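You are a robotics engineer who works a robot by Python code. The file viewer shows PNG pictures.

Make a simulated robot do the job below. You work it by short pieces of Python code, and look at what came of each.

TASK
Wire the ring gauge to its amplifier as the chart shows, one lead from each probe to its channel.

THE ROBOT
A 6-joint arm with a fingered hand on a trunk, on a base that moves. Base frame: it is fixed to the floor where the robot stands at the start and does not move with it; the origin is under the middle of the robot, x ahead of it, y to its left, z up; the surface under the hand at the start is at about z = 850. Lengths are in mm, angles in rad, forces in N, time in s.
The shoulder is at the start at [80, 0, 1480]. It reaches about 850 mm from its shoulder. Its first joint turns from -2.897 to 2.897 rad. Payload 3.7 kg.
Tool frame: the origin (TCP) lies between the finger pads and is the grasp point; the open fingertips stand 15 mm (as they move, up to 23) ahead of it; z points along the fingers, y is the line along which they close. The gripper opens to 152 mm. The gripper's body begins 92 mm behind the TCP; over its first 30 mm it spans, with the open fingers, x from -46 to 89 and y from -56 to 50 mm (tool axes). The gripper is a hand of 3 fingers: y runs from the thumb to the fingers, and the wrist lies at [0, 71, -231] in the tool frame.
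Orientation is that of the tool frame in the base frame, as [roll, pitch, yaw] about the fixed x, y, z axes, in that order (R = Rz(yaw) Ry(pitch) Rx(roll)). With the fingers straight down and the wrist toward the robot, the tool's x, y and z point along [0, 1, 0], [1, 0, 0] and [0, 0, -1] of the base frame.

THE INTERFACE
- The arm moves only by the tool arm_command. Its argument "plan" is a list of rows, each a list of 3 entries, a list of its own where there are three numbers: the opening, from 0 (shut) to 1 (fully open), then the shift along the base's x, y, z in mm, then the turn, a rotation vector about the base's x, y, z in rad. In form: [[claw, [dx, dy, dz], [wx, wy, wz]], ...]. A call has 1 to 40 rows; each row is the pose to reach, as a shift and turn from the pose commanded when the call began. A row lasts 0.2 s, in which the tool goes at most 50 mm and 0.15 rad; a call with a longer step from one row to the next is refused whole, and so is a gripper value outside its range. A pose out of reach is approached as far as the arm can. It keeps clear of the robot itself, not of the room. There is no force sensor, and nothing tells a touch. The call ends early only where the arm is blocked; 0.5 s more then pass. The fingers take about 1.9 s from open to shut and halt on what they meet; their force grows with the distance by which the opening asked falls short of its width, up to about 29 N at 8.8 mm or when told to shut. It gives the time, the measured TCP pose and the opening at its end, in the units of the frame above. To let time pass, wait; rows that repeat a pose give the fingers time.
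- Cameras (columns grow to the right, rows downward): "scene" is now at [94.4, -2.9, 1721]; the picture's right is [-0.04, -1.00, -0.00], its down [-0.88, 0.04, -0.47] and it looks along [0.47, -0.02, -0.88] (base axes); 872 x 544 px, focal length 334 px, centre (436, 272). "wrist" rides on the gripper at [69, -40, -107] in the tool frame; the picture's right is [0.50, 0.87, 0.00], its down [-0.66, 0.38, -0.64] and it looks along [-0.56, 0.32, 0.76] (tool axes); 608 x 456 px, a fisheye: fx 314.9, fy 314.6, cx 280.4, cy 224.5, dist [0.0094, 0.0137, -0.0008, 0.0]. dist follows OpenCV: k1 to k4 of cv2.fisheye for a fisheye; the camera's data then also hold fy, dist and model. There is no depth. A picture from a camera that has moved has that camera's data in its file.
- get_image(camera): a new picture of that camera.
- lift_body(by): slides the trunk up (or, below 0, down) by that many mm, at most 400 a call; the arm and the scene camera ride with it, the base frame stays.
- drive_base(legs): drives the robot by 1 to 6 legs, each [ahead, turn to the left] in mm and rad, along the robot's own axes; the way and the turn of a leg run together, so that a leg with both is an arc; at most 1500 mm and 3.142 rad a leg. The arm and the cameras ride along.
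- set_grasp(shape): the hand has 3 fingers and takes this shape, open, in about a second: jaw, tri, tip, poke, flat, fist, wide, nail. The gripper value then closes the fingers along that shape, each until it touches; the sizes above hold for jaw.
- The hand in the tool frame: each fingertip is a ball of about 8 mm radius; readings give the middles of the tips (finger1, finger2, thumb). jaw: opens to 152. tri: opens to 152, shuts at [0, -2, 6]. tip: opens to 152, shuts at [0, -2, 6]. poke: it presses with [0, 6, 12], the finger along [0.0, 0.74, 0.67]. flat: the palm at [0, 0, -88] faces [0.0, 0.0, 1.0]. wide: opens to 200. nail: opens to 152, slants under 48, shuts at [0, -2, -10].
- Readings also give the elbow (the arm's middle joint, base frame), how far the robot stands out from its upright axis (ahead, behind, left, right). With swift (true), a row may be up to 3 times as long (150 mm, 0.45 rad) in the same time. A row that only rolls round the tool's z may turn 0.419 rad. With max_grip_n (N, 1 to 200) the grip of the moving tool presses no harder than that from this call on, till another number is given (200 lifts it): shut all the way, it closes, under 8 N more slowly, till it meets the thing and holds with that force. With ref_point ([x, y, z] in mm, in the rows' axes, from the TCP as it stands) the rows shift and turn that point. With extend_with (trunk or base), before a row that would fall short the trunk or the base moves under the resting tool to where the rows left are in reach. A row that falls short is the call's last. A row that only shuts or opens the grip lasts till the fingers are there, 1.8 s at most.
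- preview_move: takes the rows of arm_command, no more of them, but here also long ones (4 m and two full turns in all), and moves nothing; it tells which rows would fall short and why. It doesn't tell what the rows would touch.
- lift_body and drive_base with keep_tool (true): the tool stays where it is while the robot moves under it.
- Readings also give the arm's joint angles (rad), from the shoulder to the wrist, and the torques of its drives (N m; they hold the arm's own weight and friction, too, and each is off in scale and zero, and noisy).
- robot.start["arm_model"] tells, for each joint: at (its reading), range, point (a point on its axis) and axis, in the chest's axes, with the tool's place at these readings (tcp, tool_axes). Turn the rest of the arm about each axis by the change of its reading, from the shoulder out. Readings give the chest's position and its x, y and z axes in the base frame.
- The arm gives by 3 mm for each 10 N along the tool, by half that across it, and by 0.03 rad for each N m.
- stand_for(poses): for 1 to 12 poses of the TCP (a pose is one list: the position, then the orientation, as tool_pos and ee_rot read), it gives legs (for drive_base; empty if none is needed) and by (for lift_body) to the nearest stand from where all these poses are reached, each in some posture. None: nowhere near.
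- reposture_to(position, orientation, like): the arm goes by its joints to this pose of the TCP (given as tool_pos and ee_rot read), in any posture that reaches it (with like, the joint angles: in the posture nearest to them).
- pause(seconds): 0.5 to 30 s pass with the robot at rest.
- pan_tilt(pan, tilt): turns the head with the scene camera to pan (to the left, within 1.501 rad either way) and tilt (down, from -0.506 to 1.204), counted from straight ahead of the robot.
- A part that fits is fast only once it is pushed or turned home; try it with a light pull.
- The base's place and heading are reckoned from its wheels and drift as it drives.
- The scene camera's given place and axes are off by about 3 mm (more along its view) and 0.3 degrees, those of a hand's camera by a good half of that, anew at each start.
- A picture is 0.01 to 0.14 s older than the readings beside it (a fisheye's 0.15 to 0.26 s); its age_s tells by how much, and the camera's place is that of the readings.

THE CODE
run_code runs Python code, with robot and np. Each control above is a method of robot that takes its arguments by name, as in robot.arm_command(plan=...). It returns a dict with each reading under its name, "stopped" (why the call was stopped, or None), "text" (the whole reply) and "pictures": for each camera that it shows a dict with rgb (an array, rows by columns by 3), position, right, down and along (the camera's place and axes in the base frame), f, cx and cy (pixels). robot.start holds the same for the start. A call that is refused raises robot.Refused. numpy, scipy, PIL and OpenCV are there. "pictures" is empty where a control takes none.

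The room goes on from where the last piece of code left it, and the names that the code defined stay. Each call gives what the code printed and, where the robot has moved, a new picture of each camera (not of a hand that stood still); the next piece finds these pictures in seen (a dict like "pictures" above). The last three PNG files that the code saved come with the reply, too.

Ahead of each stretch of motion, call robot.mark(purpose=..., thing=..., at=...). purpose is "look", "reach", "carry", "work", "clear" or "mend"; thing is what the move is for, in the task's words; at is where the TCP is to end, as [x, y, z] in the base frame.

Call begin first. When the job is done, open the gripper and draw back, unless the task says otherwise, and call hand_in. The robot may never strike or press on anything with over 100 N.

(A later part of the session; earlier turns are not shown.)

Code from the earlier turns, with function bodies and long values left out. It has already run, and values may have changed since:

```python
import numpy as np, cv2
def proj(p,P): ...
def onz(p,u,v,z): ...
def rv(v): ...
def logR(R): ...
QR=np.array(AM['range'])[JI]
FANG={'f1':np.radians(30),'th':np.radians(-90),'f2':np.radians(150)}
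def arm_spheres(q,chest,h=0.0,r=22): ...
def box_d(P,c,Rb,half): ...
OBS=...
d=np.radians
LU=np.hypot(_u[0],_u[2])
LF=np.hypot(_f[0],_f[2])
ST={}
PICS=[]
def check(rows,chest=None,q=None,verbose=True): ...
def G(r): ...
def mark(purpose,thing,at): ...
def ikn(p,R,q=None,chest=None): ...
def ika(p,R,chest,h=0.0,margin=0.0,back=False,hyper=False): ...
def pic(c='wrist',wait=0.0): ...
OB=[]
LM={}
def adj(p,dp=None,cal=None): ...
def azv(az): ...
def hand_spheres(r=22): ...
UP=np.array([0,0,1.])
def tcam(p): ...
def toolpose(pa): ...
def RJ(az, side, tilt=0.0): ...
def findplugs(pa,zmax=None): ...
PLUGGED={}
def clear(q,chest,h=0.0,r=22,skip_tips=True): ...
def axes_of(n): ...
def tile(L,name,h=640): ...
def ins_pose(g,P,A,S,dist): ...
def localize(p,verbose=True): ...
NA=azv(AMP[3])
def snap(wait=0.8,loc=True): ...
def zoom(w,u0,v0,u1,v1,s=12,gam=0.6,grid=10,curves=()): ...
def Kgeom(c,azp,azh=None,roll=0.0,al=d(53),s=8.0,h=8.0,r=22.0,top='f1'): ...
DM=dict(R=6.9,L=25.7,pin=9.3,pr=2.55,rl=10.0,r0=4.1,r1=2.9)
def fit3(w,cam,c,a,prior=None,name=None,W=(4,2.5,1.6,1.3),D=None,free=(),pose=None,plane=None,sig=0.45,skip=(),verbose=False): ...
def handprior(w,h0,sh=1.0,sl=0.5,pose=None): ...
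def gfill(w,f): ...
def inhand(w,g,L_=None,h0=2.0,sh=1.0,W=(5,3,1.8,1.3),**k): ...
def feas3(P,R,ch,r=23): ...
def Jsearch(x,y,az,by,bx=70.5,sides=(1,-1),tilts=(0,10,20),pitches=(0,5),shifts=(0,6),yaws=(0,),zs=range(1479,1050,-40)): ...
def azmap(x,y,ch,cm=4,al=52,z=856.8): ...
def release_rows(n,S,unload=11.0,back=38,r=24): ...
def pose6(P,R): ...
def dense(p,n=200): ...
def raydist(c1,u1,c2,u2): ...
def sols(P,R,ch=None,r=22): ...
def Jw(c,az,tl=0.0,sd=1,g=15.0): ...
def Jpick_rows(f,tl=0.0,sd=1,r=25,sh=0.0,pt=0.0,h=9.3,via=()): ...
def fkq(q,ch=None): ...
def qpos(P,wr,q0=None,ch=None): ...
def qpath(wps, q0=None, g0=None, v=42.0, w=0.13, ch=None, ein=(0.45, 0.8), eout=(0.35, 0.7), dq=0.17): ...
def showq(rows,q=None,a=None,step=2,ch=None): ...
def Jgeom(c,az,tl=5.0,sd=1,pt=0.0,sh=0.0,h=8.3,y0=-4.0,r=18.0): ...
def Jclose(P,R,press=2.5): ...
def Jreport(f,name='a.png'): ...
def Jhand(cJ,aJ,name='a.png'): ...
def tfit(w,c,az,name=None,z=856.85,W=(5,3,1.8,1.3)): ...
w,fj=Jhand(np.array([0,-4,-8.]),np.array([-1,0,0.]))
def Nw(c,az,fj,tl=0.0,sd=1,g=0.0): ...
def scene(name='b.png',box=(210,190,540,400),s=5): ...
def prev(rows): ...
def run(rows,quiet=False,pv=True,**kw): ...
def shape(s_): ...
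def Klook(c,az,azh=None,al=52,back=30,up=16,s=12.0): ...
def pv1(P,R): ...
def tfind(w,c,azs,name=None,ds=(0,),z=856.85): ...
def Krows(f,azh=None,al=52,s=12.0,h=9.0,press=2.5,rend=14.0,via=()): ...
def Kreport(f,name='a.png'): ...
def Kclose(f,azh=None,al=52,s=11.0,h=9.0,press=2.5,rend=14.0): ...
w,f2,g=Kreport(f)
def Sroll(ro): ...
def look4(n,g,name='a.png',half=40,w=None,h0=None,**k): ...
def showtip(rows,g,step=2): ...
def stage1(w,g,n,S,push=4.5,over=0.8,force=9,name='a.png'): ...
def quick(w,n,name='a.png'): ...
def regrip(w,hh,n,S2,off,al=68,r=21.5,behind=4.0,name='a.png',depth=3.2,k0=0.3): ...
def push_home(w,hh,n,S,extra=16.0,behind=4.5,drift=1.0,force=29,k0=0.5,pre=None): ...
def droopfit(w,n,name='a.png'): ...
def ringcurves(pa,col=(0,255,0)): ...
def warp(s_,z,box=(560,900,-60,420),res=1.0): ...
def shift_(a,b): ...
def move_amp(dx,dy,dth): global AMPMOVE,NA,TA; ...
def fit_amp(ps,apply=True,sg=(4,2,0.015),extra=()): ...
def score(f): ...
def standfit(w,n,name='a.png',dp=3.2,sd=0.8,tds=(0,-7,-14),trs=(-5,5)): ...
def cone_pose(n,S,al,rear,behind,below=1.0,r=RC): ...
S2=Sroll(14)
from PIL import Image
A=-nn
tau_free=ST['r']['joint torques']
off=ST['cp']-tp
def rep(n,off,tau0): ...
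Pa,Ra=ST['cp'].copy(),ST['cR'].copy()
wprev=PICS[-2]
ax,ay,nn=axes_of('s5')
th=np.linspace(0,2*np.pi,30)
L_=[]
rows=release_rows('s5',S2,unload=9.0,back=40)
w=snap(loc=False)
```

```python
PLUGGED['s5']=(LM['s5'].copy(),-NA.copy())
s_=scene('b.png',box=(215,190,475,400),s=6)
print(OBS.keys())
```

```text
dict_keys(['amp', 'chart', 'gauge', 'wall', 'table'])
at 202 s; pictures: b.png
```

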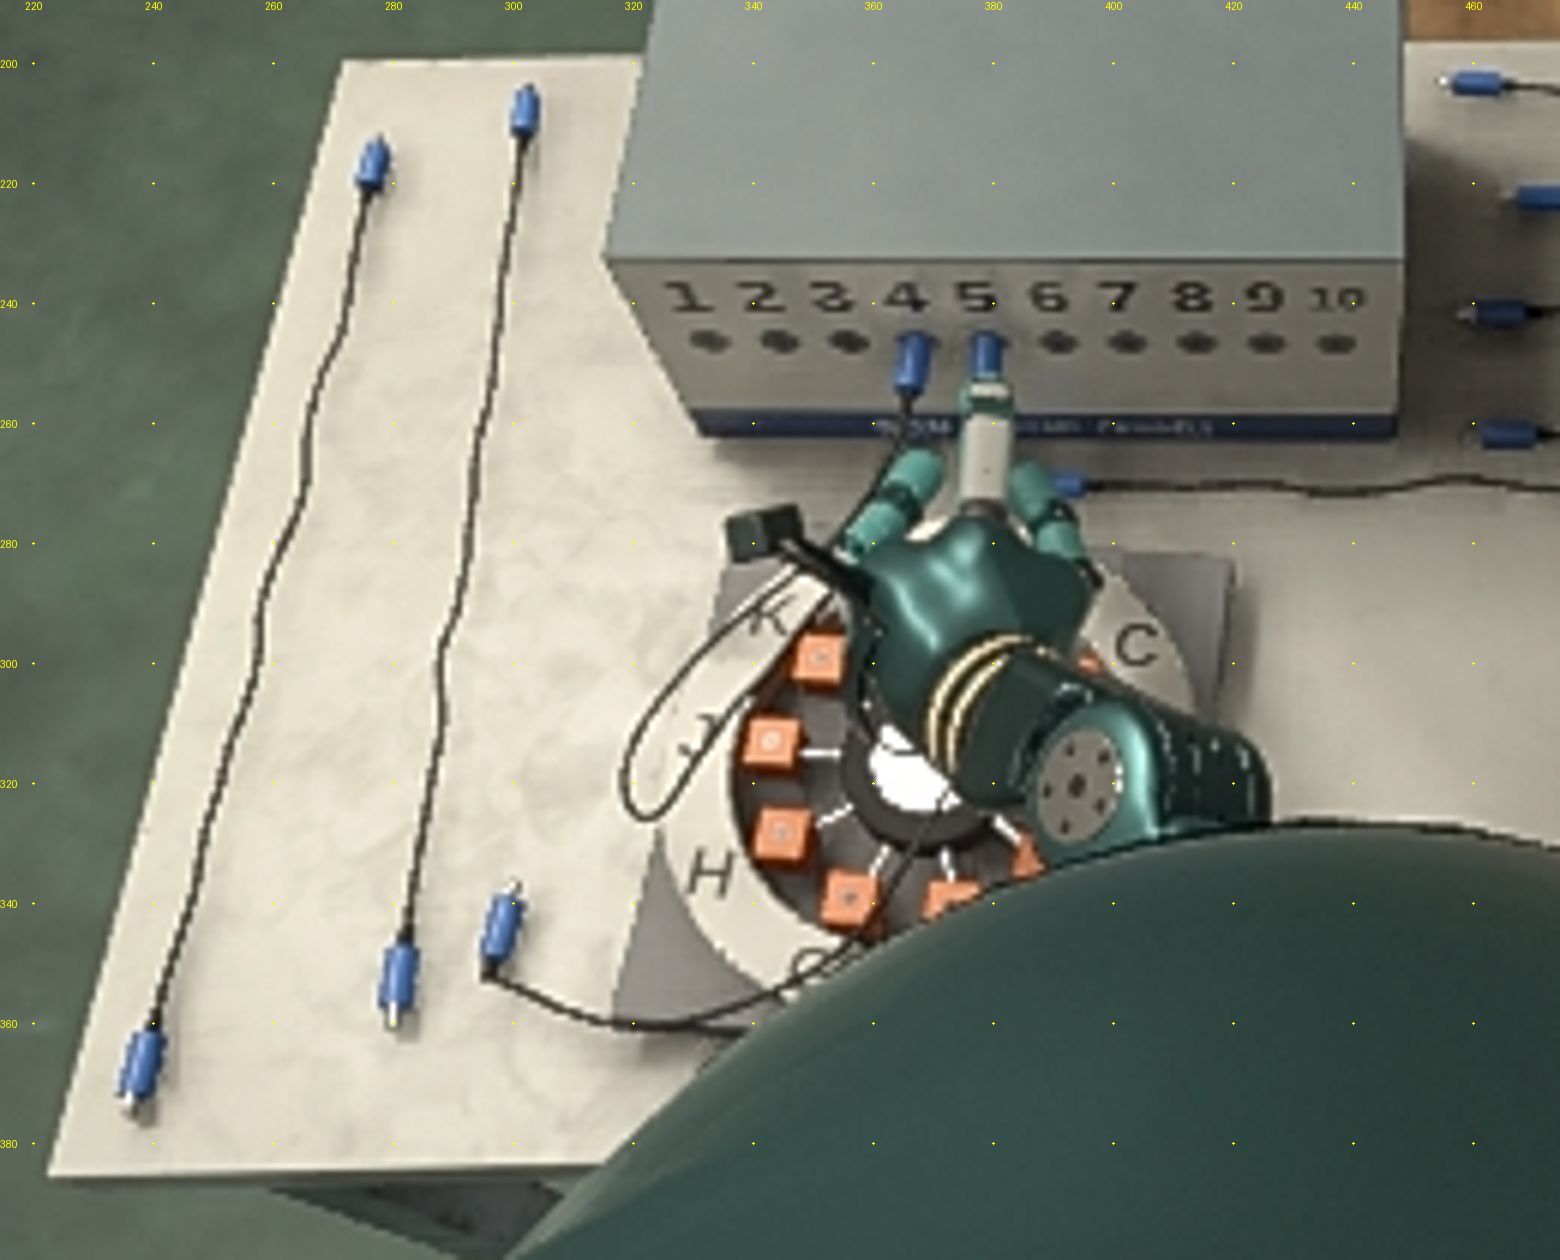

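```python
print(LU,LF,QR)
sa=adj(s_) if 'dp' in s_ else s_
for c,a,uv in findplugs(s_): print(np.round(c,1),a,np.round(uv,1))
ch=ST['chest']
for x,y in ((410,505),(450,510),(500,470),(530,470),(560,470),(560,430),(425,420)):
    print((x,y),azmap(x,y,ch),'| 1400:',azmap(x,y,ch-np.array([0,0,80])))
print(fj)
for sd in (1,-1):
    for c,az in (((407.5,466.6,856.85),180),((150,480,1000),150),((420,510,856.85),20)):
        P,R,_=Nw(c,az,fj,0,sd); print(sd,c,az,[ (np.round(q,2),m) for q,m in sols(P,R)])
```

```text
343.058209285237 264.0439888445022 [[-2.86  2.86]
 [-1.15  2.16]
 [ 0.03  2.57]
 [-2.86  2.86]
 [-2.01  0.96]
 [-3.    3.  ]]
[ 801.7 -515.9  856.6] 26 [606.2 213. ]
[ 763.3 -546.2  856.6] 26 [619.2 222. ]
[ 705.7 -517.8  856.6] 30 [616.2 237.5]
[709.3 253.3 856.6] 26 [367.3 250.3]
[ 610.2 -434.4  856.6] 1768 [598.9 265.7]
[410.1 464.9 856.6] 25 [282.  352.3]
[ 327.  -577.4  856.6] 52 [685.8 358.1]
[379.8 567.8 856.6] 32 [239.4 366.8]
(410, 505) -10..90 | 1400: -30..110
(450, 510) -10..70 | 1400: -30..100
(500, 470) -10..70 | 1400: -30..90
(530, 470) -10..60 | 1400: -30..80
(560, 470) 0..40 | 1400: -30..70
(560, 430) -10..40 | 1400: -40..40
(425, 420) -20..-10 | 1400: -40..-10
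{'c': array([-1.39, -4.47, -9.16]), 'a': array([-0.99, -0.11, -0.04]), 'n': 40, 'rms': 0.57, 'az': -173.7843946630557, 'sd': array([1.4, 1.1])}
1 (407.5, 466.6, 856.85) 180 [(array([-0.87,  0.41,  0.9 ,  0.65, -0.91,  2.01]), (59, 'gauge', 29))]
1 (150, 480, 1000) 150 [(array([-1.67,  0.12,  1.88, -0.31, -1.37, -2.69]), (255, 'gauge', 18))]
1 (420, 510, 856.85) 20 []
-1 (407.5, 466.6, 856.85) 180 [(array([-0.87,  0.41,  0.9 ,  0.65, -0.91,  2.01]), (59, 'gauge', 29))]
-1 (150, 480, 1000) 150 [(array([-1.67,  0.12,  1.88, -0.31, -1.37, -2.69]), (255, 'gauge', 18))]
-1 (420, 510, 856.85) 20 []
at 202 s; pictures: none, as the robot has not moved
```

```python
def Np(c,az,tl=3.0,sd=1,y0=-5.0,zt=-9.0,g=0.0):
    # nail pose: plug centre c at tool (0,y0,zt); tl>0 leans the fingers toward the pair's side
    R=RJ(d(az),sd,0.0); R=rv(R[:,0]*d(-tl))@R
    return np.asarray(c,float)-R@np.array([0,y0,zt]),R,g
p80=[p for p in PICS if p.get('id')=='P80'][0]; print(p80['R'],p80['tcp'])
print(Np((380,418,856.85),180,3,1)[1])
for sd in (1,-1):
  for tl in (3,):
    for c,az in (((407.5,466.6,856.85),180),((250,470,930),170),((130,470,960),140),((250,520,920),60),((420,510,856.85),20),((420,510,856.85),50)):
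        P,R,_=Np(c,az,tl,sd); print(sd,c,az,[ (np.round(q,2),m) for q,m in sols(P,R)])
```

```text
[[ 0.99  0.16 -0.01]
 [ 0.16 -0.99  0.05]
 [-0.   -0.06 -1.  ]] [379.9 420.2 849. ]
[[ 1.   -0.   -0.  ]
 [-0.   -1.   -0.05]
 [ 0.    0.05 -1.  ]]
1 (407.5, 466.6, 856.85) 180 [(array([-0.91,  0.41,  0.91,  0.52, -0.87,  2.2 ]), (67, 'gauge', 29))]
1 (250, 470, 930) 170 []
1 (130, 470, 960) 140 [(array([-1.76,  0.14,  1.71, -0.48, -1.42, -2.31]), (250, 'gauge', 34))]
1 (250, 520, 920) 60 [(array([-1.49,  0.58,  0.86, -0.59, -1.71, -1.16]), (166, 'gauge', 24))]
1 (420, 510, 856.85) 20 []
1 (420, 510, 856.85) 50 []
-1 (407.5, 466.6, 856.85) 180 []
-1 (250, 470, 930) 170 []
-1 (130, 470, 960) 140 []
-1 (250, 520, 920) 60 [(array([-1.22,  0.43,  1.12,  0.64, -1.47,  1.68]), (174, 'gauge', 29))]
-1 (420, 510, 856.85) 20 []
-1 (420, 510, 856.85) 50 []
at 202 s; pictures: none, as the robot has not moved
```

```python
gK=dict(g); print({k:(np.round(v,2) if not isinstance(v,str) else v) for k,v in gK.items() if k in('c','a','up','tip','alpha','h')})
def elb(q): return q[1]-(-0.375-0.045*min(1,abs(q[0])/0.7))
def fs(P,R,ch):
    o=[(q,m) for q,m in sols(P,R,ch)]
    return ' | '.join('%s %s%s'%(np.round(q,2),m,' ELBOW' if elb(q)<0.02 else '') for q,m in o) or '--'
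def probe_pose(n,psi,g,dist=11): return ins_pose(g,LM[n],-UP,azv(d(psi)),dist)
for dz in (0,-70,-120):
    ch=ST['chest']+np.array([0,0,dz]); print('=== trunk',ch[2])
    for c,az in (((407.5,466.6,856.85),180),((130,470,960),140),((420,510,856.85),20)):
        P,R,_=Np(c,az,3,-1); print('J',c,az,fs(P,R,ch))
    for n,ps in (('K',(150,180,210)),('J',(160,190,220)),('H',(190,220,260))):
        for psi in ps: print(n,psi,fs(*probe_pose(n,psi,gK,0),ch))
    for n in ('s8','s2'): print(n,fs(*ins_pose(gK,LM[n],NA,UP,0),ch),'push',fs(*cone_pose(n,UP,62,LM[n]-NA*26,6,2.5),ch))
```

```text
{'c': array([-5.67, -4.09,  7.64]), 'a': array([0.52, 0.33, 0.79]), 'up': array([ 0.68,  0.39, -0.62]), 'tip': array([ 6.03,  3.2 , 25.28]), 'alpha': np.float64(52.0), 'h': np.float64(2.21)}
=== trunk 1478.4
J (407.5, 466.6, 856.85) 180 --
J (130, 470, 960) 140 --
J (420, 510, 856.85) 20 --
K 150 [-0.95  0.52  0.71 -0.98 -1.89 -0.41] (0, 'ring', 17)
K 180 [-0.94  0.13  1.32 -1.17 -1.53 -0.85] (0, 'ring', 17)
K 210 [-0.73 -0.1   1.59 -1.11 -0.87 -1.21] (0, 'ring', 17) | [-0.73 -0.1   1.59  2.03  0.87  1.93] (0, 'ring', 17)
J 160 [-1.07  0.35  1.   -1.04 -1.91 -0.55] (0, 'ring', 17)
J 190 [-1.04  0.02  1.46 -1.17 -1.47 -0.91] (0, 'ring', 17)
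J 220 [-0.77 -0.19  1.67 -1.06 -0.75 -1.29] (0, 'ring', 17) | [-0.77 -0.19  1.67  2.08  0.75  1.85] (0, 'ring', 17)
H 190 [-1.16 -0.06  1.55 -1.16 -1.58 -0.87] (0, 'ring', 17)
H 220 [-0.9  -0.29  1.75 -1.12 -0.86 -1.19] (0, 'ring', 17) | [-0.9  -0.29  1.75  2.02  0.86  1.95] (0, 'ring', 17)
H 260 [-0.25 -0.23  1.71  0.95 -0.58  2.66] (0, 'ring', 17) | [-0.25 -0.23  1.71 -2.19  0.58 -0.48] (0, 'ring', 17)
s8 [ 0.06  0.08  1.56  0.65 -1.23  0.64] (-1, 'amp', 17) push [ 0.05 -0.02  1.55  0.74 -0.99  0.46] (12, 'amp', 17)
s2 [-0.48  0.23  1.36  0.38 -0.92  1.14] (-1, 'amp', 17) push [-0.54  0.15  1.33  0.29 -0.65  1.14] (12, 'amp', 17)
=== trunk 1408.4
J (407.5, 466.6, 856.85) 180 --
J (130, 470, 960) 140 --
J (420, 510, 856.85) 20 [-0.92  0.58  0.9   0.59 -1.18  1.96] (91, 'gauge', 29)
K 150 --
K 180 [-0.94  0.11  1.62 -1.17 -1.64 -1.11] (0, 'ring', 17)
K 210 [-0.73 -0.12  1.87 -0.94 -1.01 -1.49] (0, 'ring', 17)
J 160 --
J 190 [-1.04  0.    1.75 -1.16 -1.58 -1.16] (0, 'ring', 17)
J 220 [-0.77 -0.21  1.95 -0.86 -0.91 -1.58] (0, 'ring', 17) | [-0.77 -0.21  1.95  2.28  0.91  1.56] (0, 'ring', 17)
H 190 [-1.16 -0.08  1.83 -1.18 -1.69 -1.12] (0, 'ring', 17)
H 220 [-0.9  -0.31  2.04 -0.95 -0.99 -1.47] (0, 'ring', 17)
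H 260 [-0.25 -0.25  1.99  0.71 -0.76  2.98] (0, 'ring', 17)
s8 [ 0.06  0.09  1.81  0.61 -1.44  0.8 ] (-1, 'amp', 17) push [ 0.05 -0.03  1.82  0.65 -1.19  0.65] (12, 'amp', 17)
s2 [-0.48  0.23  1.62  0.33 -1.16  1.25] (-1, 'amp', 17) push [-0.54  0.13  1.62  0.22 -0.91  1.24] (12, 'amp', 17)
=== trunk 1358.4
J (407.5, 466.6, 856.85) 180 --
J (130, 470, 960) 140 --
J (420, 510, 856.85) 20 [-0.92  0.55  1.14  0.56 -1.35  2.08] (91, 'gauge', 29)
K 150 --
K 180 [-0.94  0.13  1.79 -1.19 -1.71 -1.28] (0, 'ring', 17)
K 210 [-0.73 -0.1   2.04 -0.86 -1.13 -1.66] (0, 'ring', 17)
J 160 --
J 190 [-1.04  0.02  1.92 -1.17 -1.65 -1.33] (0, 'ring', 17)
J 220 [-0.77 -0.19  2.13 -0.77 -1.04 -1.76] (0, 'ring', 17)
H 190 [-1.16 -0.05  2.   -1.21 -1.76 -1.3 ] (0, 'ring', 17)
H 220 [-0.9  -0.29  2.21 -0.86 -1.11 -1.65] (0, 'ring', 17)
H 260 --
s8 [ 0.06  0.13  1.96  0.61 -1.6   0.9 ] (-1, 'amp', 17) push [ 0.05 -0.01  1.99  0.61 -1.35  0.76] (12, 'amp', 17)
s2 [-0.48  0.27  1.76  0.31 -1.33  1.3 ] (-1, 'amp', 17) push [-0.54  0.15  1.79  0.2  -1.09  1.28] (12, 'amp', 17)
at 202 s; pictures: none, as the robot has not moved
```

```python
zoom(s_,270,325,330,375,s=18,gam=0.8,grid=5).save('a.png')
print(onz(s_,300.3,337,856.85),onz(s_,298.2,344.3,856.85),onz(s_,296,351.5,856.85),onz(s_,316.5,360,871))
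print(onz(s_,280,359.5,856.85),onz(s_,281,352.3,856.85),onz(s_,282,345,856.85))
print(OBS['gauge'])
c=np.array([427,420,856.85])
for al in (52,48,44):
  for az in (-10,0,8):
    P,R=Kgeom(c,d(az),None,0,d(al),11.0,9.0)
    S=hand_spheres(22); X=S[:,:3]@R.T+P; 
    dg=(box_d(X,*OBS['gauge'])-S[:,3]); t=np.clip((X-np.array([407.5,466.6,856.85]))@azv(d(180)),-13,13); dp=np.linalg.norm(X-np.array([407.5,466.6,856.85])-t[:,None]*azv(d(180)),axis=1)-S[:,3]-6.85
    print(al,az,'gauge',round(dg.min(),1),dg.argmin(),'L2',round(dp.min(),1),dp.argmin(),fs(P,R,ST['chest']))
```

```text
[448.29 422.58 856.85] [428.71 425.59 856.85] [409.81 428.84 856.85] [380.42 368.45 871.  ]
[391.55 467.2  856.85] [410.24 467.5  856.85] [429.6  467.85 856.85]
(array([483., 232., 860.]), array([[ 0.99,  0.15,  0.  ],
       [-0.15,  0.99, -0.  ],
       [-0.  ,  0.  ,  1.  ]]), array([116., 116.,  10.]))
52 -10 gauge 13.5 12 L2 -1.2 6 [-1.24  0.14  1.15 -0.52 -0.66  2.47] (13, 'gauge', 29)
52 0 gauge 1.9 12 L2 1.3 6 [-1.18  0.06  1.26 -0.27 -0.59  2.1 ] (2, 'gauge', 29)
52 8 gauge -5.9 12 L2 3.9 6 [-1.12  0.02  1.31 -0.02 -0.57  1.74] (-6, 'gauge', 29)
48 -10 gauge 13.6 12 L2 -0.9 6 [-1.2   0.14  1.21 -0.37 -0.69  2.35] (14, 'gauge', 29)
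48 0 gauge 2.8 12 L2 1.6 6 [-1.15  0.07  1.29 -0.13 -0.65  1.98] (3, 'gauge', 29)
48 8 gauge -3.1 12 L2 4.2 6 [-1.08  0.03  1.34  0.09 -0.65  1.66] (-3, 'gauge', 29)
44 -10 gauge 13.9 12 L2 -0.4 6 [-1.16  0.14  1.25 -0.23 -0.72  2.25] (14, 'gauge', 29)
44 0 gauge 4.2 12 L2 2.0 6 [-1.11  0.08  1.32 -0.01 -0.71  1.9 ] (4, 'gauge', 29)
44 8 gauge -0.2 12 L2 4.5 6 [-1.05  0.04  1.36  0.18 -0.74  1.61] (0, 'gauge', 29)
at 202 s; pictures: a.png
```

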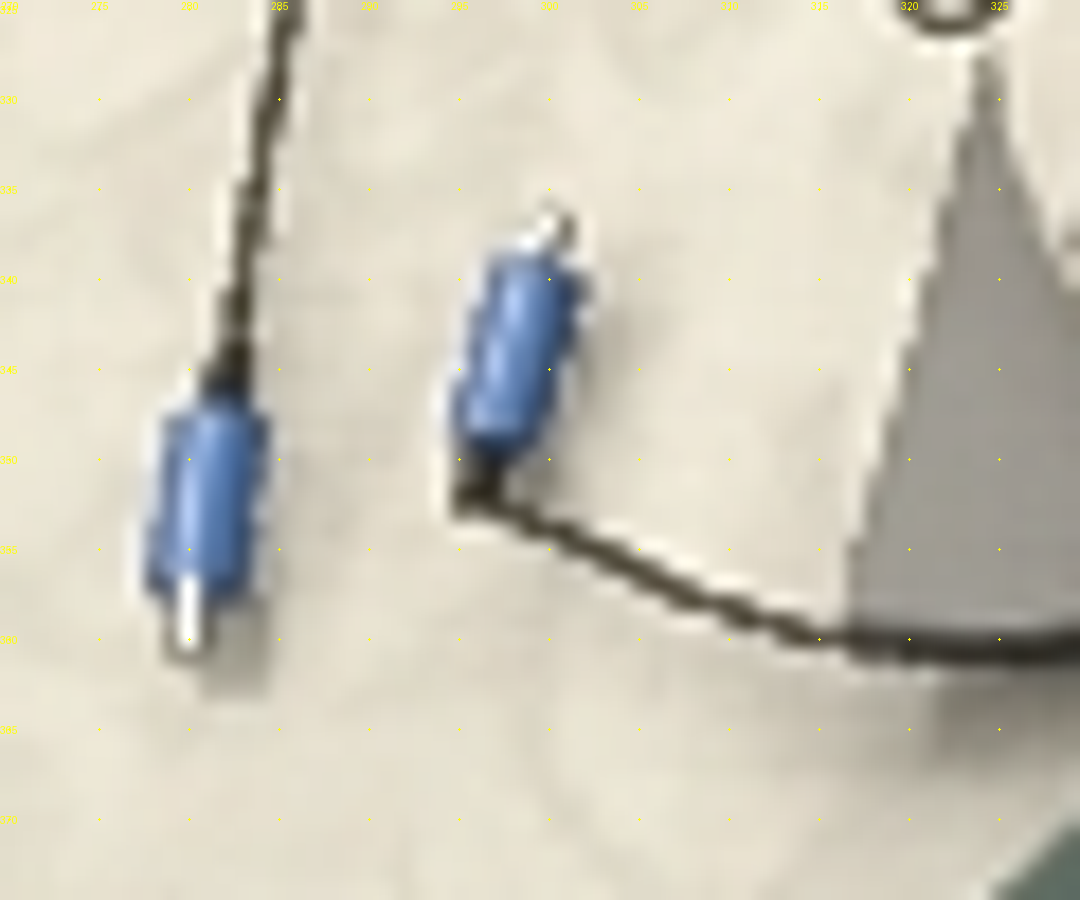

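```python
Pl,Rl=Klook((428,425),-9,-5,al=50)
Pa,Ra=ST['cp'].copy(),ST['cR'].copy()
Rm=lambda t:rv(logR(Rl@Ra.T)*t)@Ra
wps=[(np.array([545,208,1015.]),Rm(0.15),G(22)),(np.array([460,300,1040.]),Rm(0.55),G(22)),(np.array([392,410,985.]),Rm(0.95),G(22)),(Pl,Rl,G(22))]
rows=qpath(wps); check(rows); showq(rows,step=1); print(prev(rows)[:200])
```

```text
rows 15 q end [-1.27  0.06  1.41 -0.34 -0.8   2.26] min q5 -1.08 min q3 1.41 {'amp': (62, 17, 0), 'chart': (187, 13, 0), 'gauge': (34, 28, 14), 'wall': (598, 6, 7), 'table': (49, 24, 14), 'ring': (57, 29, 0), 'plugs': (39, 23, 0)}
0 [577. 205. 982.] [-0.21 -0.17  1.72  0.86 -0.78  0.65] z [ 0.9  0.  -0.4] 
1 [ 559.  206. 1000.] [-0.23 -0.22  1.85  0.77 -0.83  0.76] z [ 0.9  0.  -0.4] 
2 [ 544.  209. 1017.] [-0.28 -0.25  1.96  0.65 -0.88  0.92] z [ 0.9  0.  -0.5] 
3 [ 535.  219. 1025.] [-0.36 -0.25  2.03  0.51 -0.92  1.08] z [ 0.9  0.  -0.5] 
4 [ 521.  238. 1033.] [-0.47 -0.25  2.08  0.38 -0.94  1.24] z [ 0.9 -0.  -0.5] 
5 [ 503.  261. 1039.] [-0.61 -0.26  2.12  0.24 -0.96  1.4 ] z [ 0.9 -0.  -0.5] 
6 [ 481.  283. 1042.] [-0.75 -0.26  2.14  0.11 -0.98  1.57] z [ 0.8 -0.  -0.5] 
7 [ 457.  302. 1039.] [-0.89 -0.26  2.15 -0.01 -1.    1.73] z [ 0.8 -0.  -0.6] 
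8 [ 435.  333. 1029.] [-1.03 -0.21  2.1  -0.11 -1.03  1.88] z [ 0.8 -0.  -0.6] 
9 [ 417.  367. 1018.] [-1.15 -0.15  2.02 -0.19 -1.06  2.  ] z [ 0.8 -0.  -0.6] 
10 [ 398.  398. 1003.] [-1.26 -0.07  1.9  -0.26 -1.08  2.12] z [ 0.8 -0.  -0.6] 
11 [393. 411. 973.] [-1.29 -0.    1.75 -0.31 -1.07  2.2 ] z [ 0.8 -0.1 -0.6] 
12 [398. 421. 941.] [-1.29  0.04  1.58 -0.33 -0.96  2.24] z [ 0.8 -0.1 -0.6] 
13 [402. 427. 918.] [-1.28  0.06  1.47 -0.34 -0.85  2.26] z [ 0.8 -0.1 -0.6] 
14 [405. 427. 906.] [-1.27  0.06  1.41 -0.34 -0.8   2.26] z [ 0.8 -0.1 -0.6] 
every row is in reach
fingertips at the last pose, as now bent (base frame): [[424.0, 425.0, 920.0], [399.0, 406.0, 892.0], [403.0, 447.0, 892.0]]
at 202 s; pictures: scene, wrist
```

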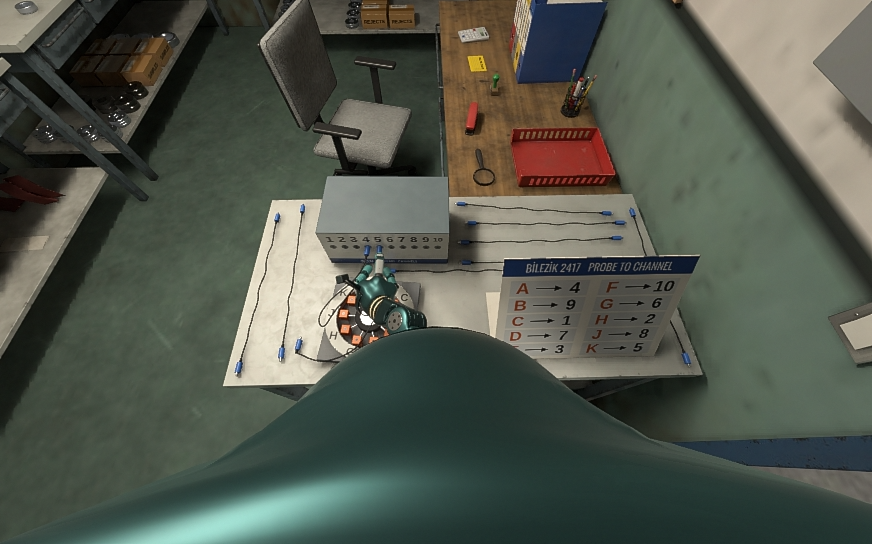

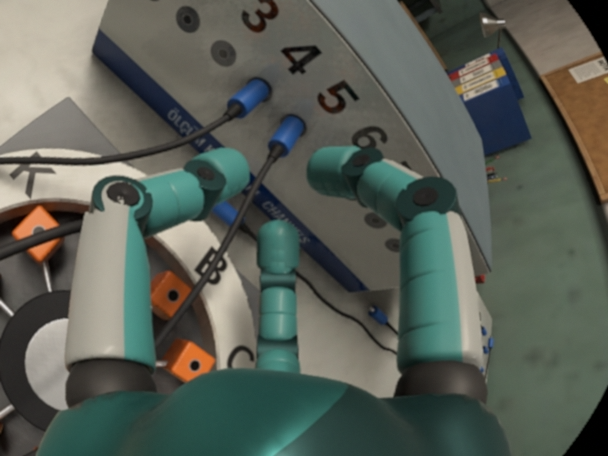

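```python
Pk,Rk=Kgeom(np.array([428,425,856.85]),d(-9),d(-5),0,d(50),11.0,9.0)
mark('reach','free plug of the lead for probe K',Pk)
run(rows,max_grip_n=12,pv=False)
w=snap(); L_=[]; f=tfind(w,(428,425),(-15,-5),L_,ds=(-3,0,3)); print(f)
f_2=tfind(w,(408,467),(180,),L_,ds=(-3,0,3)); print(f_2); tile(L_,'a.png')
print('cmd-tool',ST['cp']-toolpose(adj(w))[0])
```

```text
t 205.3 p [402.3, 427.0, 904.2] e [2.599, -0.727, 0.65] gap 27.4 tips [[18.8, 10.9, 6.2], [-19.2, 11.2, 6.5], [0.2, -23.2, 7.3]] 
  q [-1.271, 0.061, 0.0, 1.412, -0.344, -0.798, 2.264] tau [0.99, 9.48, -0.7, 6.33, -0.52, 0.68, -0.08] chest [64.9, 84.0, 1478.4] stop None
  err [-2.25  0.03 -1.44] [-0. -0.  0.]
{'c': array([427.07, 424.81, 856.85]), 'a': array([ 0.99, -0.16,  0.  ]), 'n': 38, 'inl': 31.355223707967447, 'rms': 0.32, 'az': -9.137512779250732, 'sd': array([0.2, 1.1])}
{'c': array([407.32, 466.57, 856.85]), 'a': array([-1., -0., -0.]), 'n': 35, 'inl': 43.04700032439843, 'rms': 0.2, 'az': -179.78450428955352, 'sd': array([0.2, 0.7])}
cmd-tool [1.41 1.28 0.89]
at 205 s; pictures: scene, wrist, a.png
```

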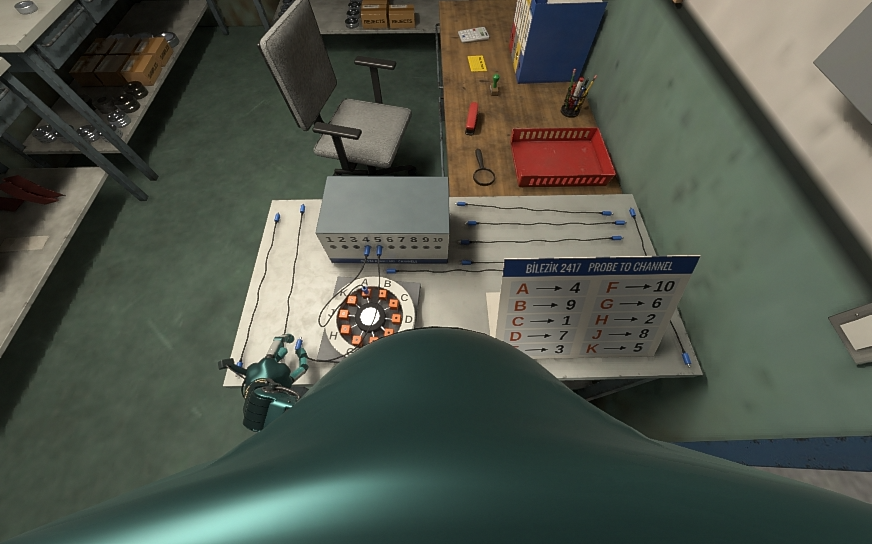

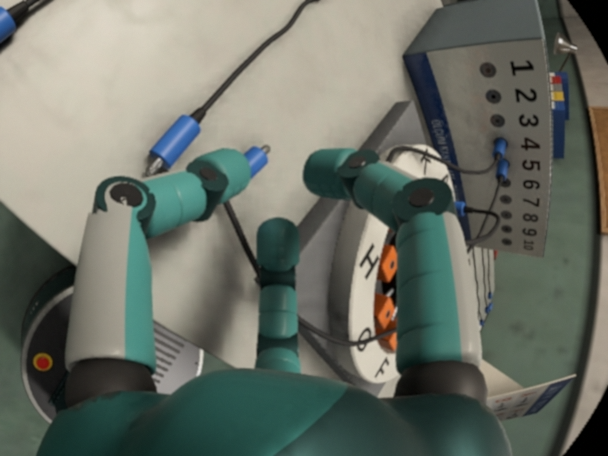

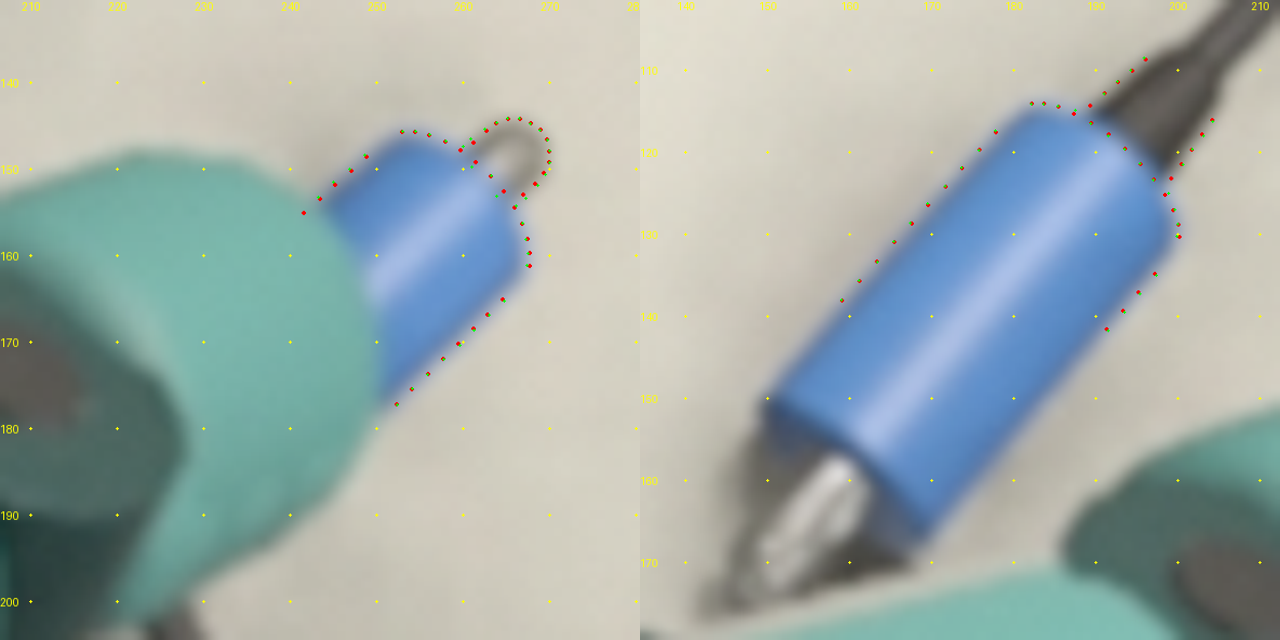

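```python
fk_=dict(f); fk_['c']=f['c']+np.array([0.3,0.6,0])
Pk,Rk=Kgeom(fk_['c'],d(f['az']),d(-4.5),0,d(51),11.0,9.0)
S=hand_spheres(22); X=S[:,:3]@Rk.T+Pk; t=np.clip((X-f_2['c'])@f_2['a'],-13,13); dp=np.linalg.norm(X-f_2['c']-t[:,None]*f_2['a'],axis=1)-S[:,3]-6.85; print('L2',dp.min(),dp.argmin())
rows=Krows(fk_,azh=-4.5,al=51,s=11.0); check(rows); print(len(rows))
run(rows,max_grip_n=7,pv=False)
w,f2,g=Kreport(f)
```

```text
L2 -4.961143602578746 6
rows 7 q end [-1.21  0.12  1.18 -0.37 -0.6   2.27] min q5 -0.77 min q3 1.18 {'amp': (230, 17, 2), 'chart': (322, 6, 0), 'gauge': (11, 29, 3), 'wall': (639, 0, 0), 'table': (10, 24, 6), 'ring': (60, 28, 2), 'plugs': (193, 17, 2)}
7
t 207.1 p [425.0, 426.6, 868.8] e [2.593, -0.741, 0.669] gap 19.9 tips [[6.3, 3.8, 1.5], [-13.0, 7.2, 4.3], [-0.2, -14.3, 4.2]] 
  q [-1.204, 0.117, 0.0, 1.189, -0.353, -0.604, 2.243] tau [0.64, 8.79, -0.56, 4.01, -0.1, 0.27, 0.1] chest [64.2, 83.4, 1478.5] stop None
  err [-0.72  0.92  2.16] [ 0.   -0.    0.01]
cmd-tool [ 1.28 -1.11 -2.42] {'c': array([425.61, 426.75, 856.85]), 'a': array([ 0.99, -0.17, -0.  ]), 'n': 34, 'inl': 25.678816884223227, 'rms': 0.48, 'az': -9.794068614279745, 'sd': array([0.2, 0.5])}
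fingers [  4.64   0.24  16.97  -1.44 -12.95   3.51  -3.69  11.97   3.92] s=10.3 h=3.7
at 207 s; pictures: scene, wrist, a.png
```

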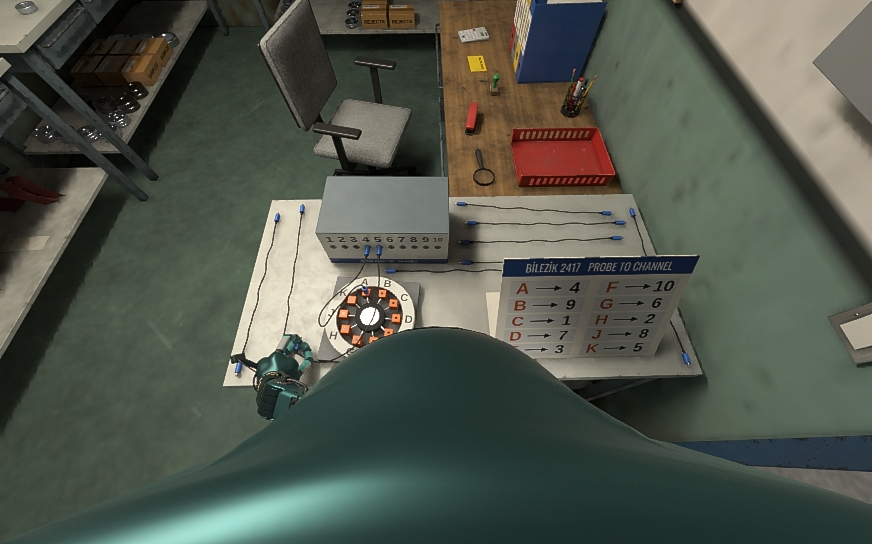

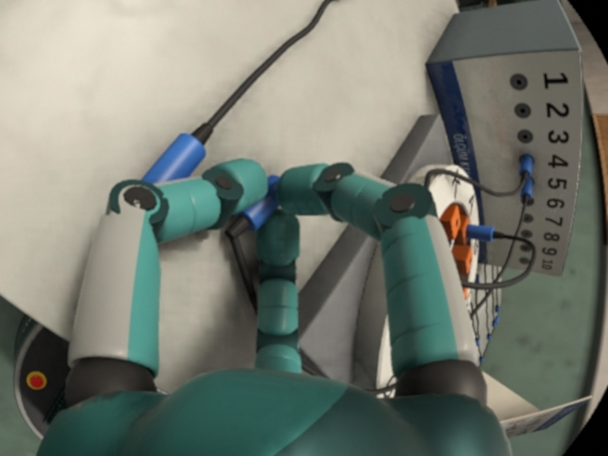

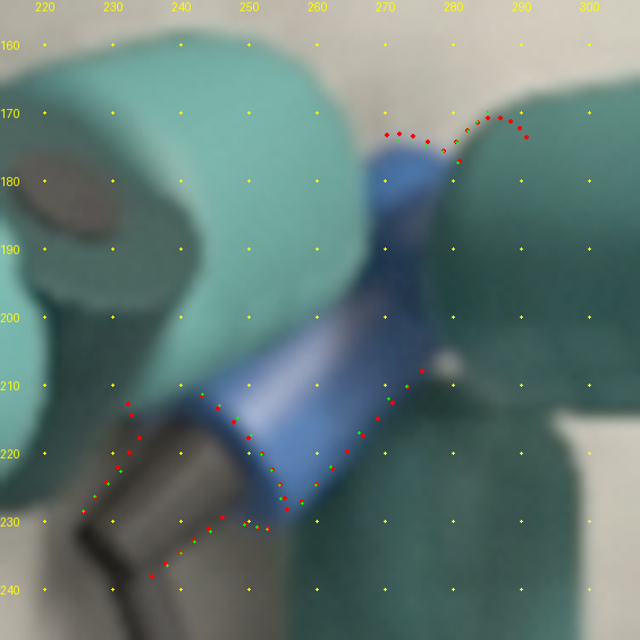

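```python
L_=[]; pa=adj(w); tp,tR=toolpose(pa)
f_3=tfind(w,f_2['c'],(180,),L_,ds=(0,)); print('L2',f_3)
o=[]
for ds in (-2.5,-1,0.5):
  for dz in (0,1.5):
    c=f2['c']+f2['a']*ds+UP*dz
    o.append(fit3(w,tcam(w),tR.T@(c-tp),tR.T@f2['a'],prior=handprior(w,2.5,2.0),W=(4,2.5,1.5)))
for x in o: print(np.round(tp+tR@x['c'],1),np.round(tR@x['a'],3),x['n'],x['rms'],round(score(x),1))
gg=inhand(w,max(o,key=score),L_,2.5,2.0,W=(2,1.4)); tile(L_,'a.png')
print('tips z above table',(w['tips']@tR.T+tp)[:,2]-850)
```

```text
L2 {'c': array([406.65, 469.24, 856.85]), 'a': array([-1., -0.,  0.]), 'n': 30, 'inl': 36.12743312129287, 'rms': 0.3, 'az': -179.94985090419425, 'sd': array([0.2, 0.7])}
[425.3 426.6 856.6] [ 0.99 -0.1   0.13] 33 0.47 22.8
[425.4 426.6 856.6] [ 0.99 -0.09  0.14] 36 0.52 24.0
[425.7 426.4 856.1] [ 0.98 -0.18 -0.02] 38 0.53 28.0
[425.7 426.4 856.2] [ 0.98 -0.18 -0.02] 37 0.5 28.0
[425.7 426.4 856.2] [ 0.98 -0.18 -0.02] 38 0.52 28.1
[425.7 426.4 856.2] [ 0.98 -0.18 -0.02] 38 0.49 28.2
c [-8.17 -4.29  9.14] a [0.47 0.4  0.79] tip [ 2.45  4.6  26.74] rms 0.49 36 alpha 51.8 fing [  4.07   0.67  17.78  -1.53 -12.6    4.2   -4.07  12.29   4.53]
   sd [1.  1.5]
tips z above table [23.82 10.36 10.77]
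at 207 s; pictures: a.png
```

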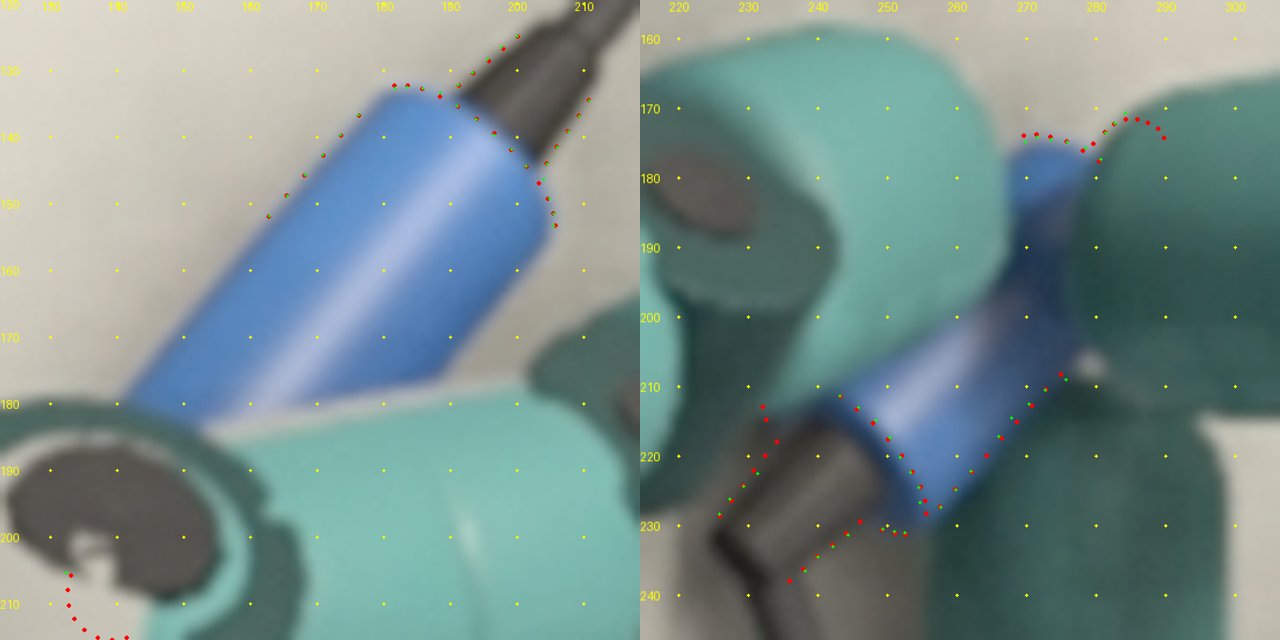

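```python
def gnom(w,s=10.0,h=2.0,al=52.0):
    # nominal in-hand pose of a K-held plug
    e=np.array([np.cos(FANG['f1']),np.sin(FANG['f1']),0]); a=e*np.cos(d(al))+UP*np.sin(d(al)); u=e*np.sin(d(al))-UP*np.cos(d(al))
    m=w['tips'][1:].mean(0); c=m-u*h+a*(DM['L']/2-s); g_=gfill(w,dict(c=c,a=a)); g_['h']=h; return g_
g=gfill(w,dict(c=gg['c']+gg['up']*2.0,a=gg['a'])); g['h']=2.0
def clr(q,ch,r=15):
    S=arm_spheres(q,ch,ST['h'],r); S2_=np.delete(S,[17,22,27],0); o={}
    c=clear(q,ch,ST['h'],r=r); return {k:v for k,v in c.items() if v[0]<25}
def leans(n,g,psis,ch=None,al=62):
    ch=ST['chest'] if ch is None else ch
    for psi in psis:
        o=[]
        for P,R,r in ((*probe_pose(n,psi,g,-3),14),(*cone_pose(n,azv(d(psi)),al,LM[n]+UP*DM['L'],6,2.5),12)):
            s=[q for q in ika(P,R,ch,ST['h'],margin=0.02) if abs(q[3])<2.0 and q[2]>0.2]
            o.append('%s %s%s'%(np.round(s[0],2),clr(s[0],ch,r),' ELBOW' if elb(s[0])<0.02 else '') if s else '--')
        print(psi,' || '.join(o))
leans('K',g,(-75,-90,-105,-120,-135,-150,-165,180))
```

```text
-75 [-0.04  0.21  1.18  1.26 -1.09  2.08] {'amp': (21, 34), 'ring': (2, 17), 'plugs': (-6, 18)} || [-0.15  0.21  1.36  0.94 -1.09  2.4 ] {'amp': (20, 34), 'ring': (16, 17), 'plugs': (0, 18)}
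-90 [-0.09  0.06  1.38  1.21 -0.82  2.26] {'ring': (2, 17), 'plugs': (3, 18)} || [-0.2   0.09  1.52  0.78 -0.88  2.67] {'ring': (16, 17), 'plugs': (7, 18)}
-105 [-0.2  -0.07  1.52  1.02 -0.49  2.55] {'ring': (2, 17), 'plugs': (12, 18)} || --
-120 [-0.38 -0.14  1.59  0.02 -0.24 -2.63] {'ring': (1, 17), 'plugs': (11, 23)} || [-0.41 -0.05  1.68 -0.08 -0.62 -2.55] {'ring': (16, 17), 'plugs': (19, 23)}
-135 [-0.59 -0.15  1.6  -1.04 -0.51 -1.46] {'ring': (1, 17), 'plugs': (8, 23)} || [-0.56 -0.06  1.69 -0.59 -0.76 -1.94] {'ring': (16, 17), 'plugs': (15, 23)}
-150 [-0.78 -0.09  1.54 -1.21 -0.92 -1.17] {'ring': (1, 17), 'plugs': (8, 23)} || [-0.69 -0.02  1.64 -0.86 -1.02 -1.55] {'ring': (16, 17), 'plugs': (13, 23)}
-165 [-0.9   0.03  1.42 -1.24 -1.28 -1.01] {'ring': (1, 17), 'plugs': (11, 23)} || [-0.79  0.07  1.55 -0.98 -1.3  -1.3 ] {'ring': (16, 17), 'plugs': (12, 23)}
180 [-0.96  0.18  1.23 -1.21 -1.56 -0.86] {'ring': (2, 17), 'plugs': (16, 23)} || [-0.85  0.18  1.41 -1.02 -1.55 -1.1 ] {'ring': (16, 17), 'plugs': (15, 23)}
at 207 s; pictures: none, as the robot has not moved
```

```python
s_=pic('scene'); 
w_l=[p for p in PICS if p.get('model')=='fisheye'][-2]
cv=[(proj(s_,[LM['K']+UP*z for z in (0,100)]),(0,255,0)),(proj(s_,[LM['J']+UP*z for z in (0,100)]),(0,255,0))]
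I1=zoom(s_,300,240,420,370,s=7,gam=0.8,curves=cv)
def vl(p): return [(proj(adj(p),[LM[k]+UP*z for z in np.linspace(0,100,6)]),(0,255,0)) for k in 'KJ']
I2=zoom(w,400,120,570,340,s=4,gam=0.7,curves=vl(w)); I3=zoom(w_l,360,100,530,320,s=4,gam=0.7,curves=vl(w_l))
tile([I1,I2,I3],'a.png',h=900)
```

```text
at 207 s; pictures: none, as the robot has not moved
```

View a.png

```text
The path a.png is not an absolute path, it should start with `/`. Maybe you meant /a.png?
```

```python
import os
print(os.getcwd(), os.path.getsize('a.png'), Image.open('a.png').size)
I1.save('c.png'); tile([I2,I3],'b.png',h=880)
```

```text
/workdir/runs/start0 1305396 (2220, 900)
at 207 s; pictures: c.png, b.png
```

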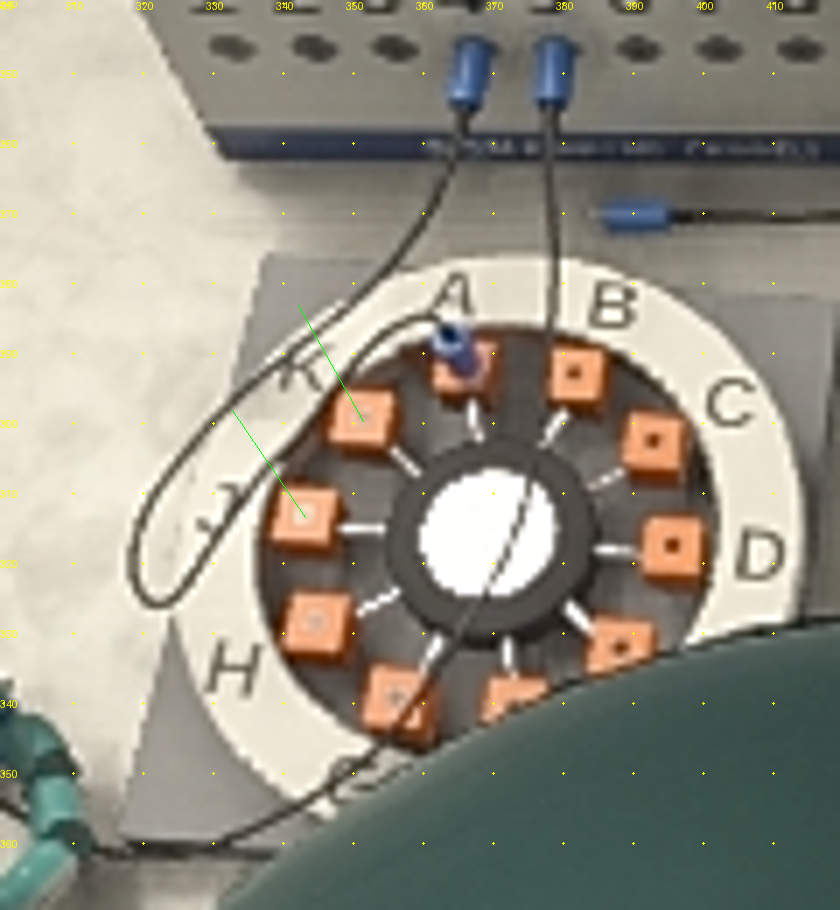

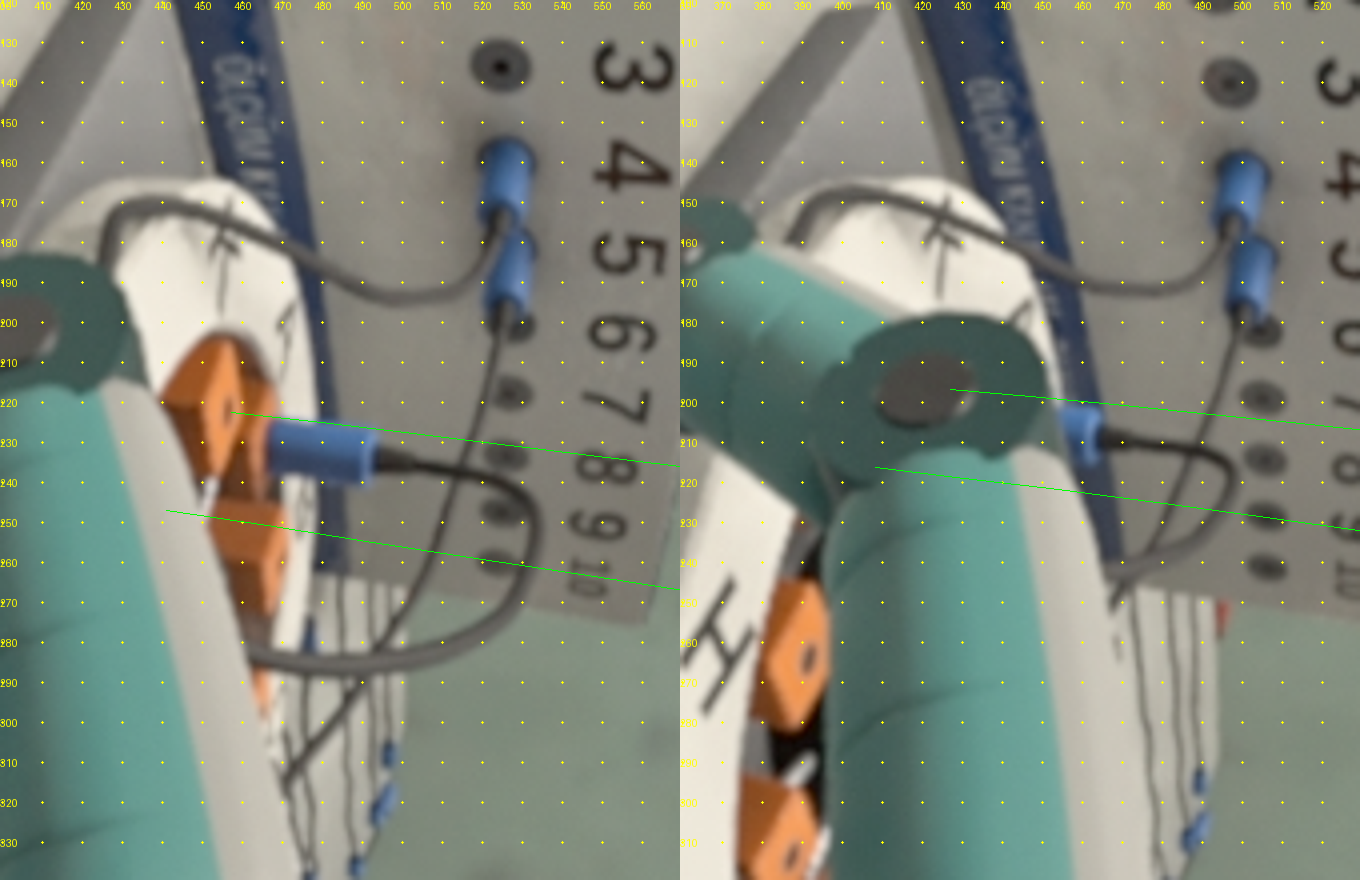

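```python
def slerp(Ra,Rb,t): return rv(logR(Rb@Ra.T)*t)@Ra
def tipw(tip,R,g,op): return (np.asarray(tip,float)-R@g['tip'],R,op)
n='K'; PSI=-96; S=azv(d(PSI)); op=ST['cg']
Pa,Ra=ST['cp'].copy(),ST['cR'].copy(); Ph,Rh=ins_pose(g,LM[n],-UP,S,11)
lift=[(Pa+UP*6,Ra,op),(Pa+UP*18,Ra,op)]
wps=[(Pa+UP*55,slerp(Ra,Rh,0.06),op),tipw((478,365,975),slerp(Ra,Rh,0.55),g,op),tipw(LM[n]+[-3,6,72],slerp(Ra,Rh,0.97),g,op),(Ph,Rh,op)]
rows=lift+qpath(wps,q0=ikn(*lift[-1][:2]),ein=(0.7,)); check(rows); showtip(rows,g,1); print(prev(rows)[:24])
```

```text
rows 21 q end [-0.13 -0.01  1.51  1.1  -0.71  2.42] min q5 -0.91 min q3 1.21 {'amp': (57, 34, 19), 'chart': (157, 13, 20), 'gauge': (13, 29, 0), 'wall': (638, 0, 0), 'table': (16, 24, 0), 'ring': (16, 17, 20), 'plugs': (7, 18, 20)}
0 [449. 421. 861.] [-1.21  0.11  1.21 -0.36 -0.63  2.25] az -10 el -1
1 [449. 421. 873.] [-1.21  0.1   1.27 -0.34 -0.68  2.22] az -10 el -1
2 [449. 421. 893.] [-1.2   0.08  1.39 -0.29 -0.75  2.22] az -12 el -3
3 [448. 421. 917.] [-1.17  0.06  1.53 -0.2  -0.82  2.22] az -15 el -7
4 [450. 418. 932.] [-1.12  0.04  1.63 -0.13 -0.85  2.25] az -18 el -12
5 [454. 411. 943.] [-1.07  0.02  1.71 -0.06 -0.87  2.29] az -21 el -17
6 [458. 403. 953.] [-1.01  0.01  1.78 -0.   -0.88  2.33] az -24 el -22
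7 [462. 395. 961.] [-0.95 -0.    1.84  0.06 -0.89  2.38] az -27 el -27
8 [466. 386. 967.] [-0.89 -0.01  1.88  0.12 -0.9   2.43] az -30 el -33
9 [471. 377. 972.] [-0.82 -0.02  1.91  0.19 -0.91  2.48] az -33 el -38
10 [476. 369. 975.] [-0.75 -0.03  1.93  0.26 -0.91  2.52] az -36 el -44
11 [482. 359. 975.] [-0.67 -0.03  1.93  0.34 -0.91  2.56] az -39 el -50
12 [491. 345. 974.] [-0.58 -0.03  1.93  0.42 -0.91  2.59] az -43 el -56
13 [502. 329. 972.] [-0.48 -0.03  1.91  0.49 -0.9   2.62] az -47 el -61
14 [512. 312. 971.] [-0.39 -0.03  1.89  0.56 -0.89  2.64] az -51 el -66
15 [521. 297. 970.] [-0.31 -0.03  1.87  0.64 -0.88  2.66] az -55 el -72
16 [526. 288. 968.] [-0.23 -0.03  1.84  0.73 -0.87  2.68] az -58 el -78
17 [527. 287. 968.] [-0.17 -0.03  1.79  0.83 -0.85  2.69] az -57 el -85
18 [529. 289. 948.] [-0.14 -0.02  1.68  0.97 -0.79  2.6 ] az 9 el -89
19 [530. 285. 921.] [-0.13 -0.01  1.57  1.06 -0.74  2.48] az 10 el -89
20 [530. 283. 907.] [-0.13 -0.01  1.51  1.1  -0.71  2.42] az -146 el -90
every row is in reach
fi
at 207 s; pictures: scene, wrist
```

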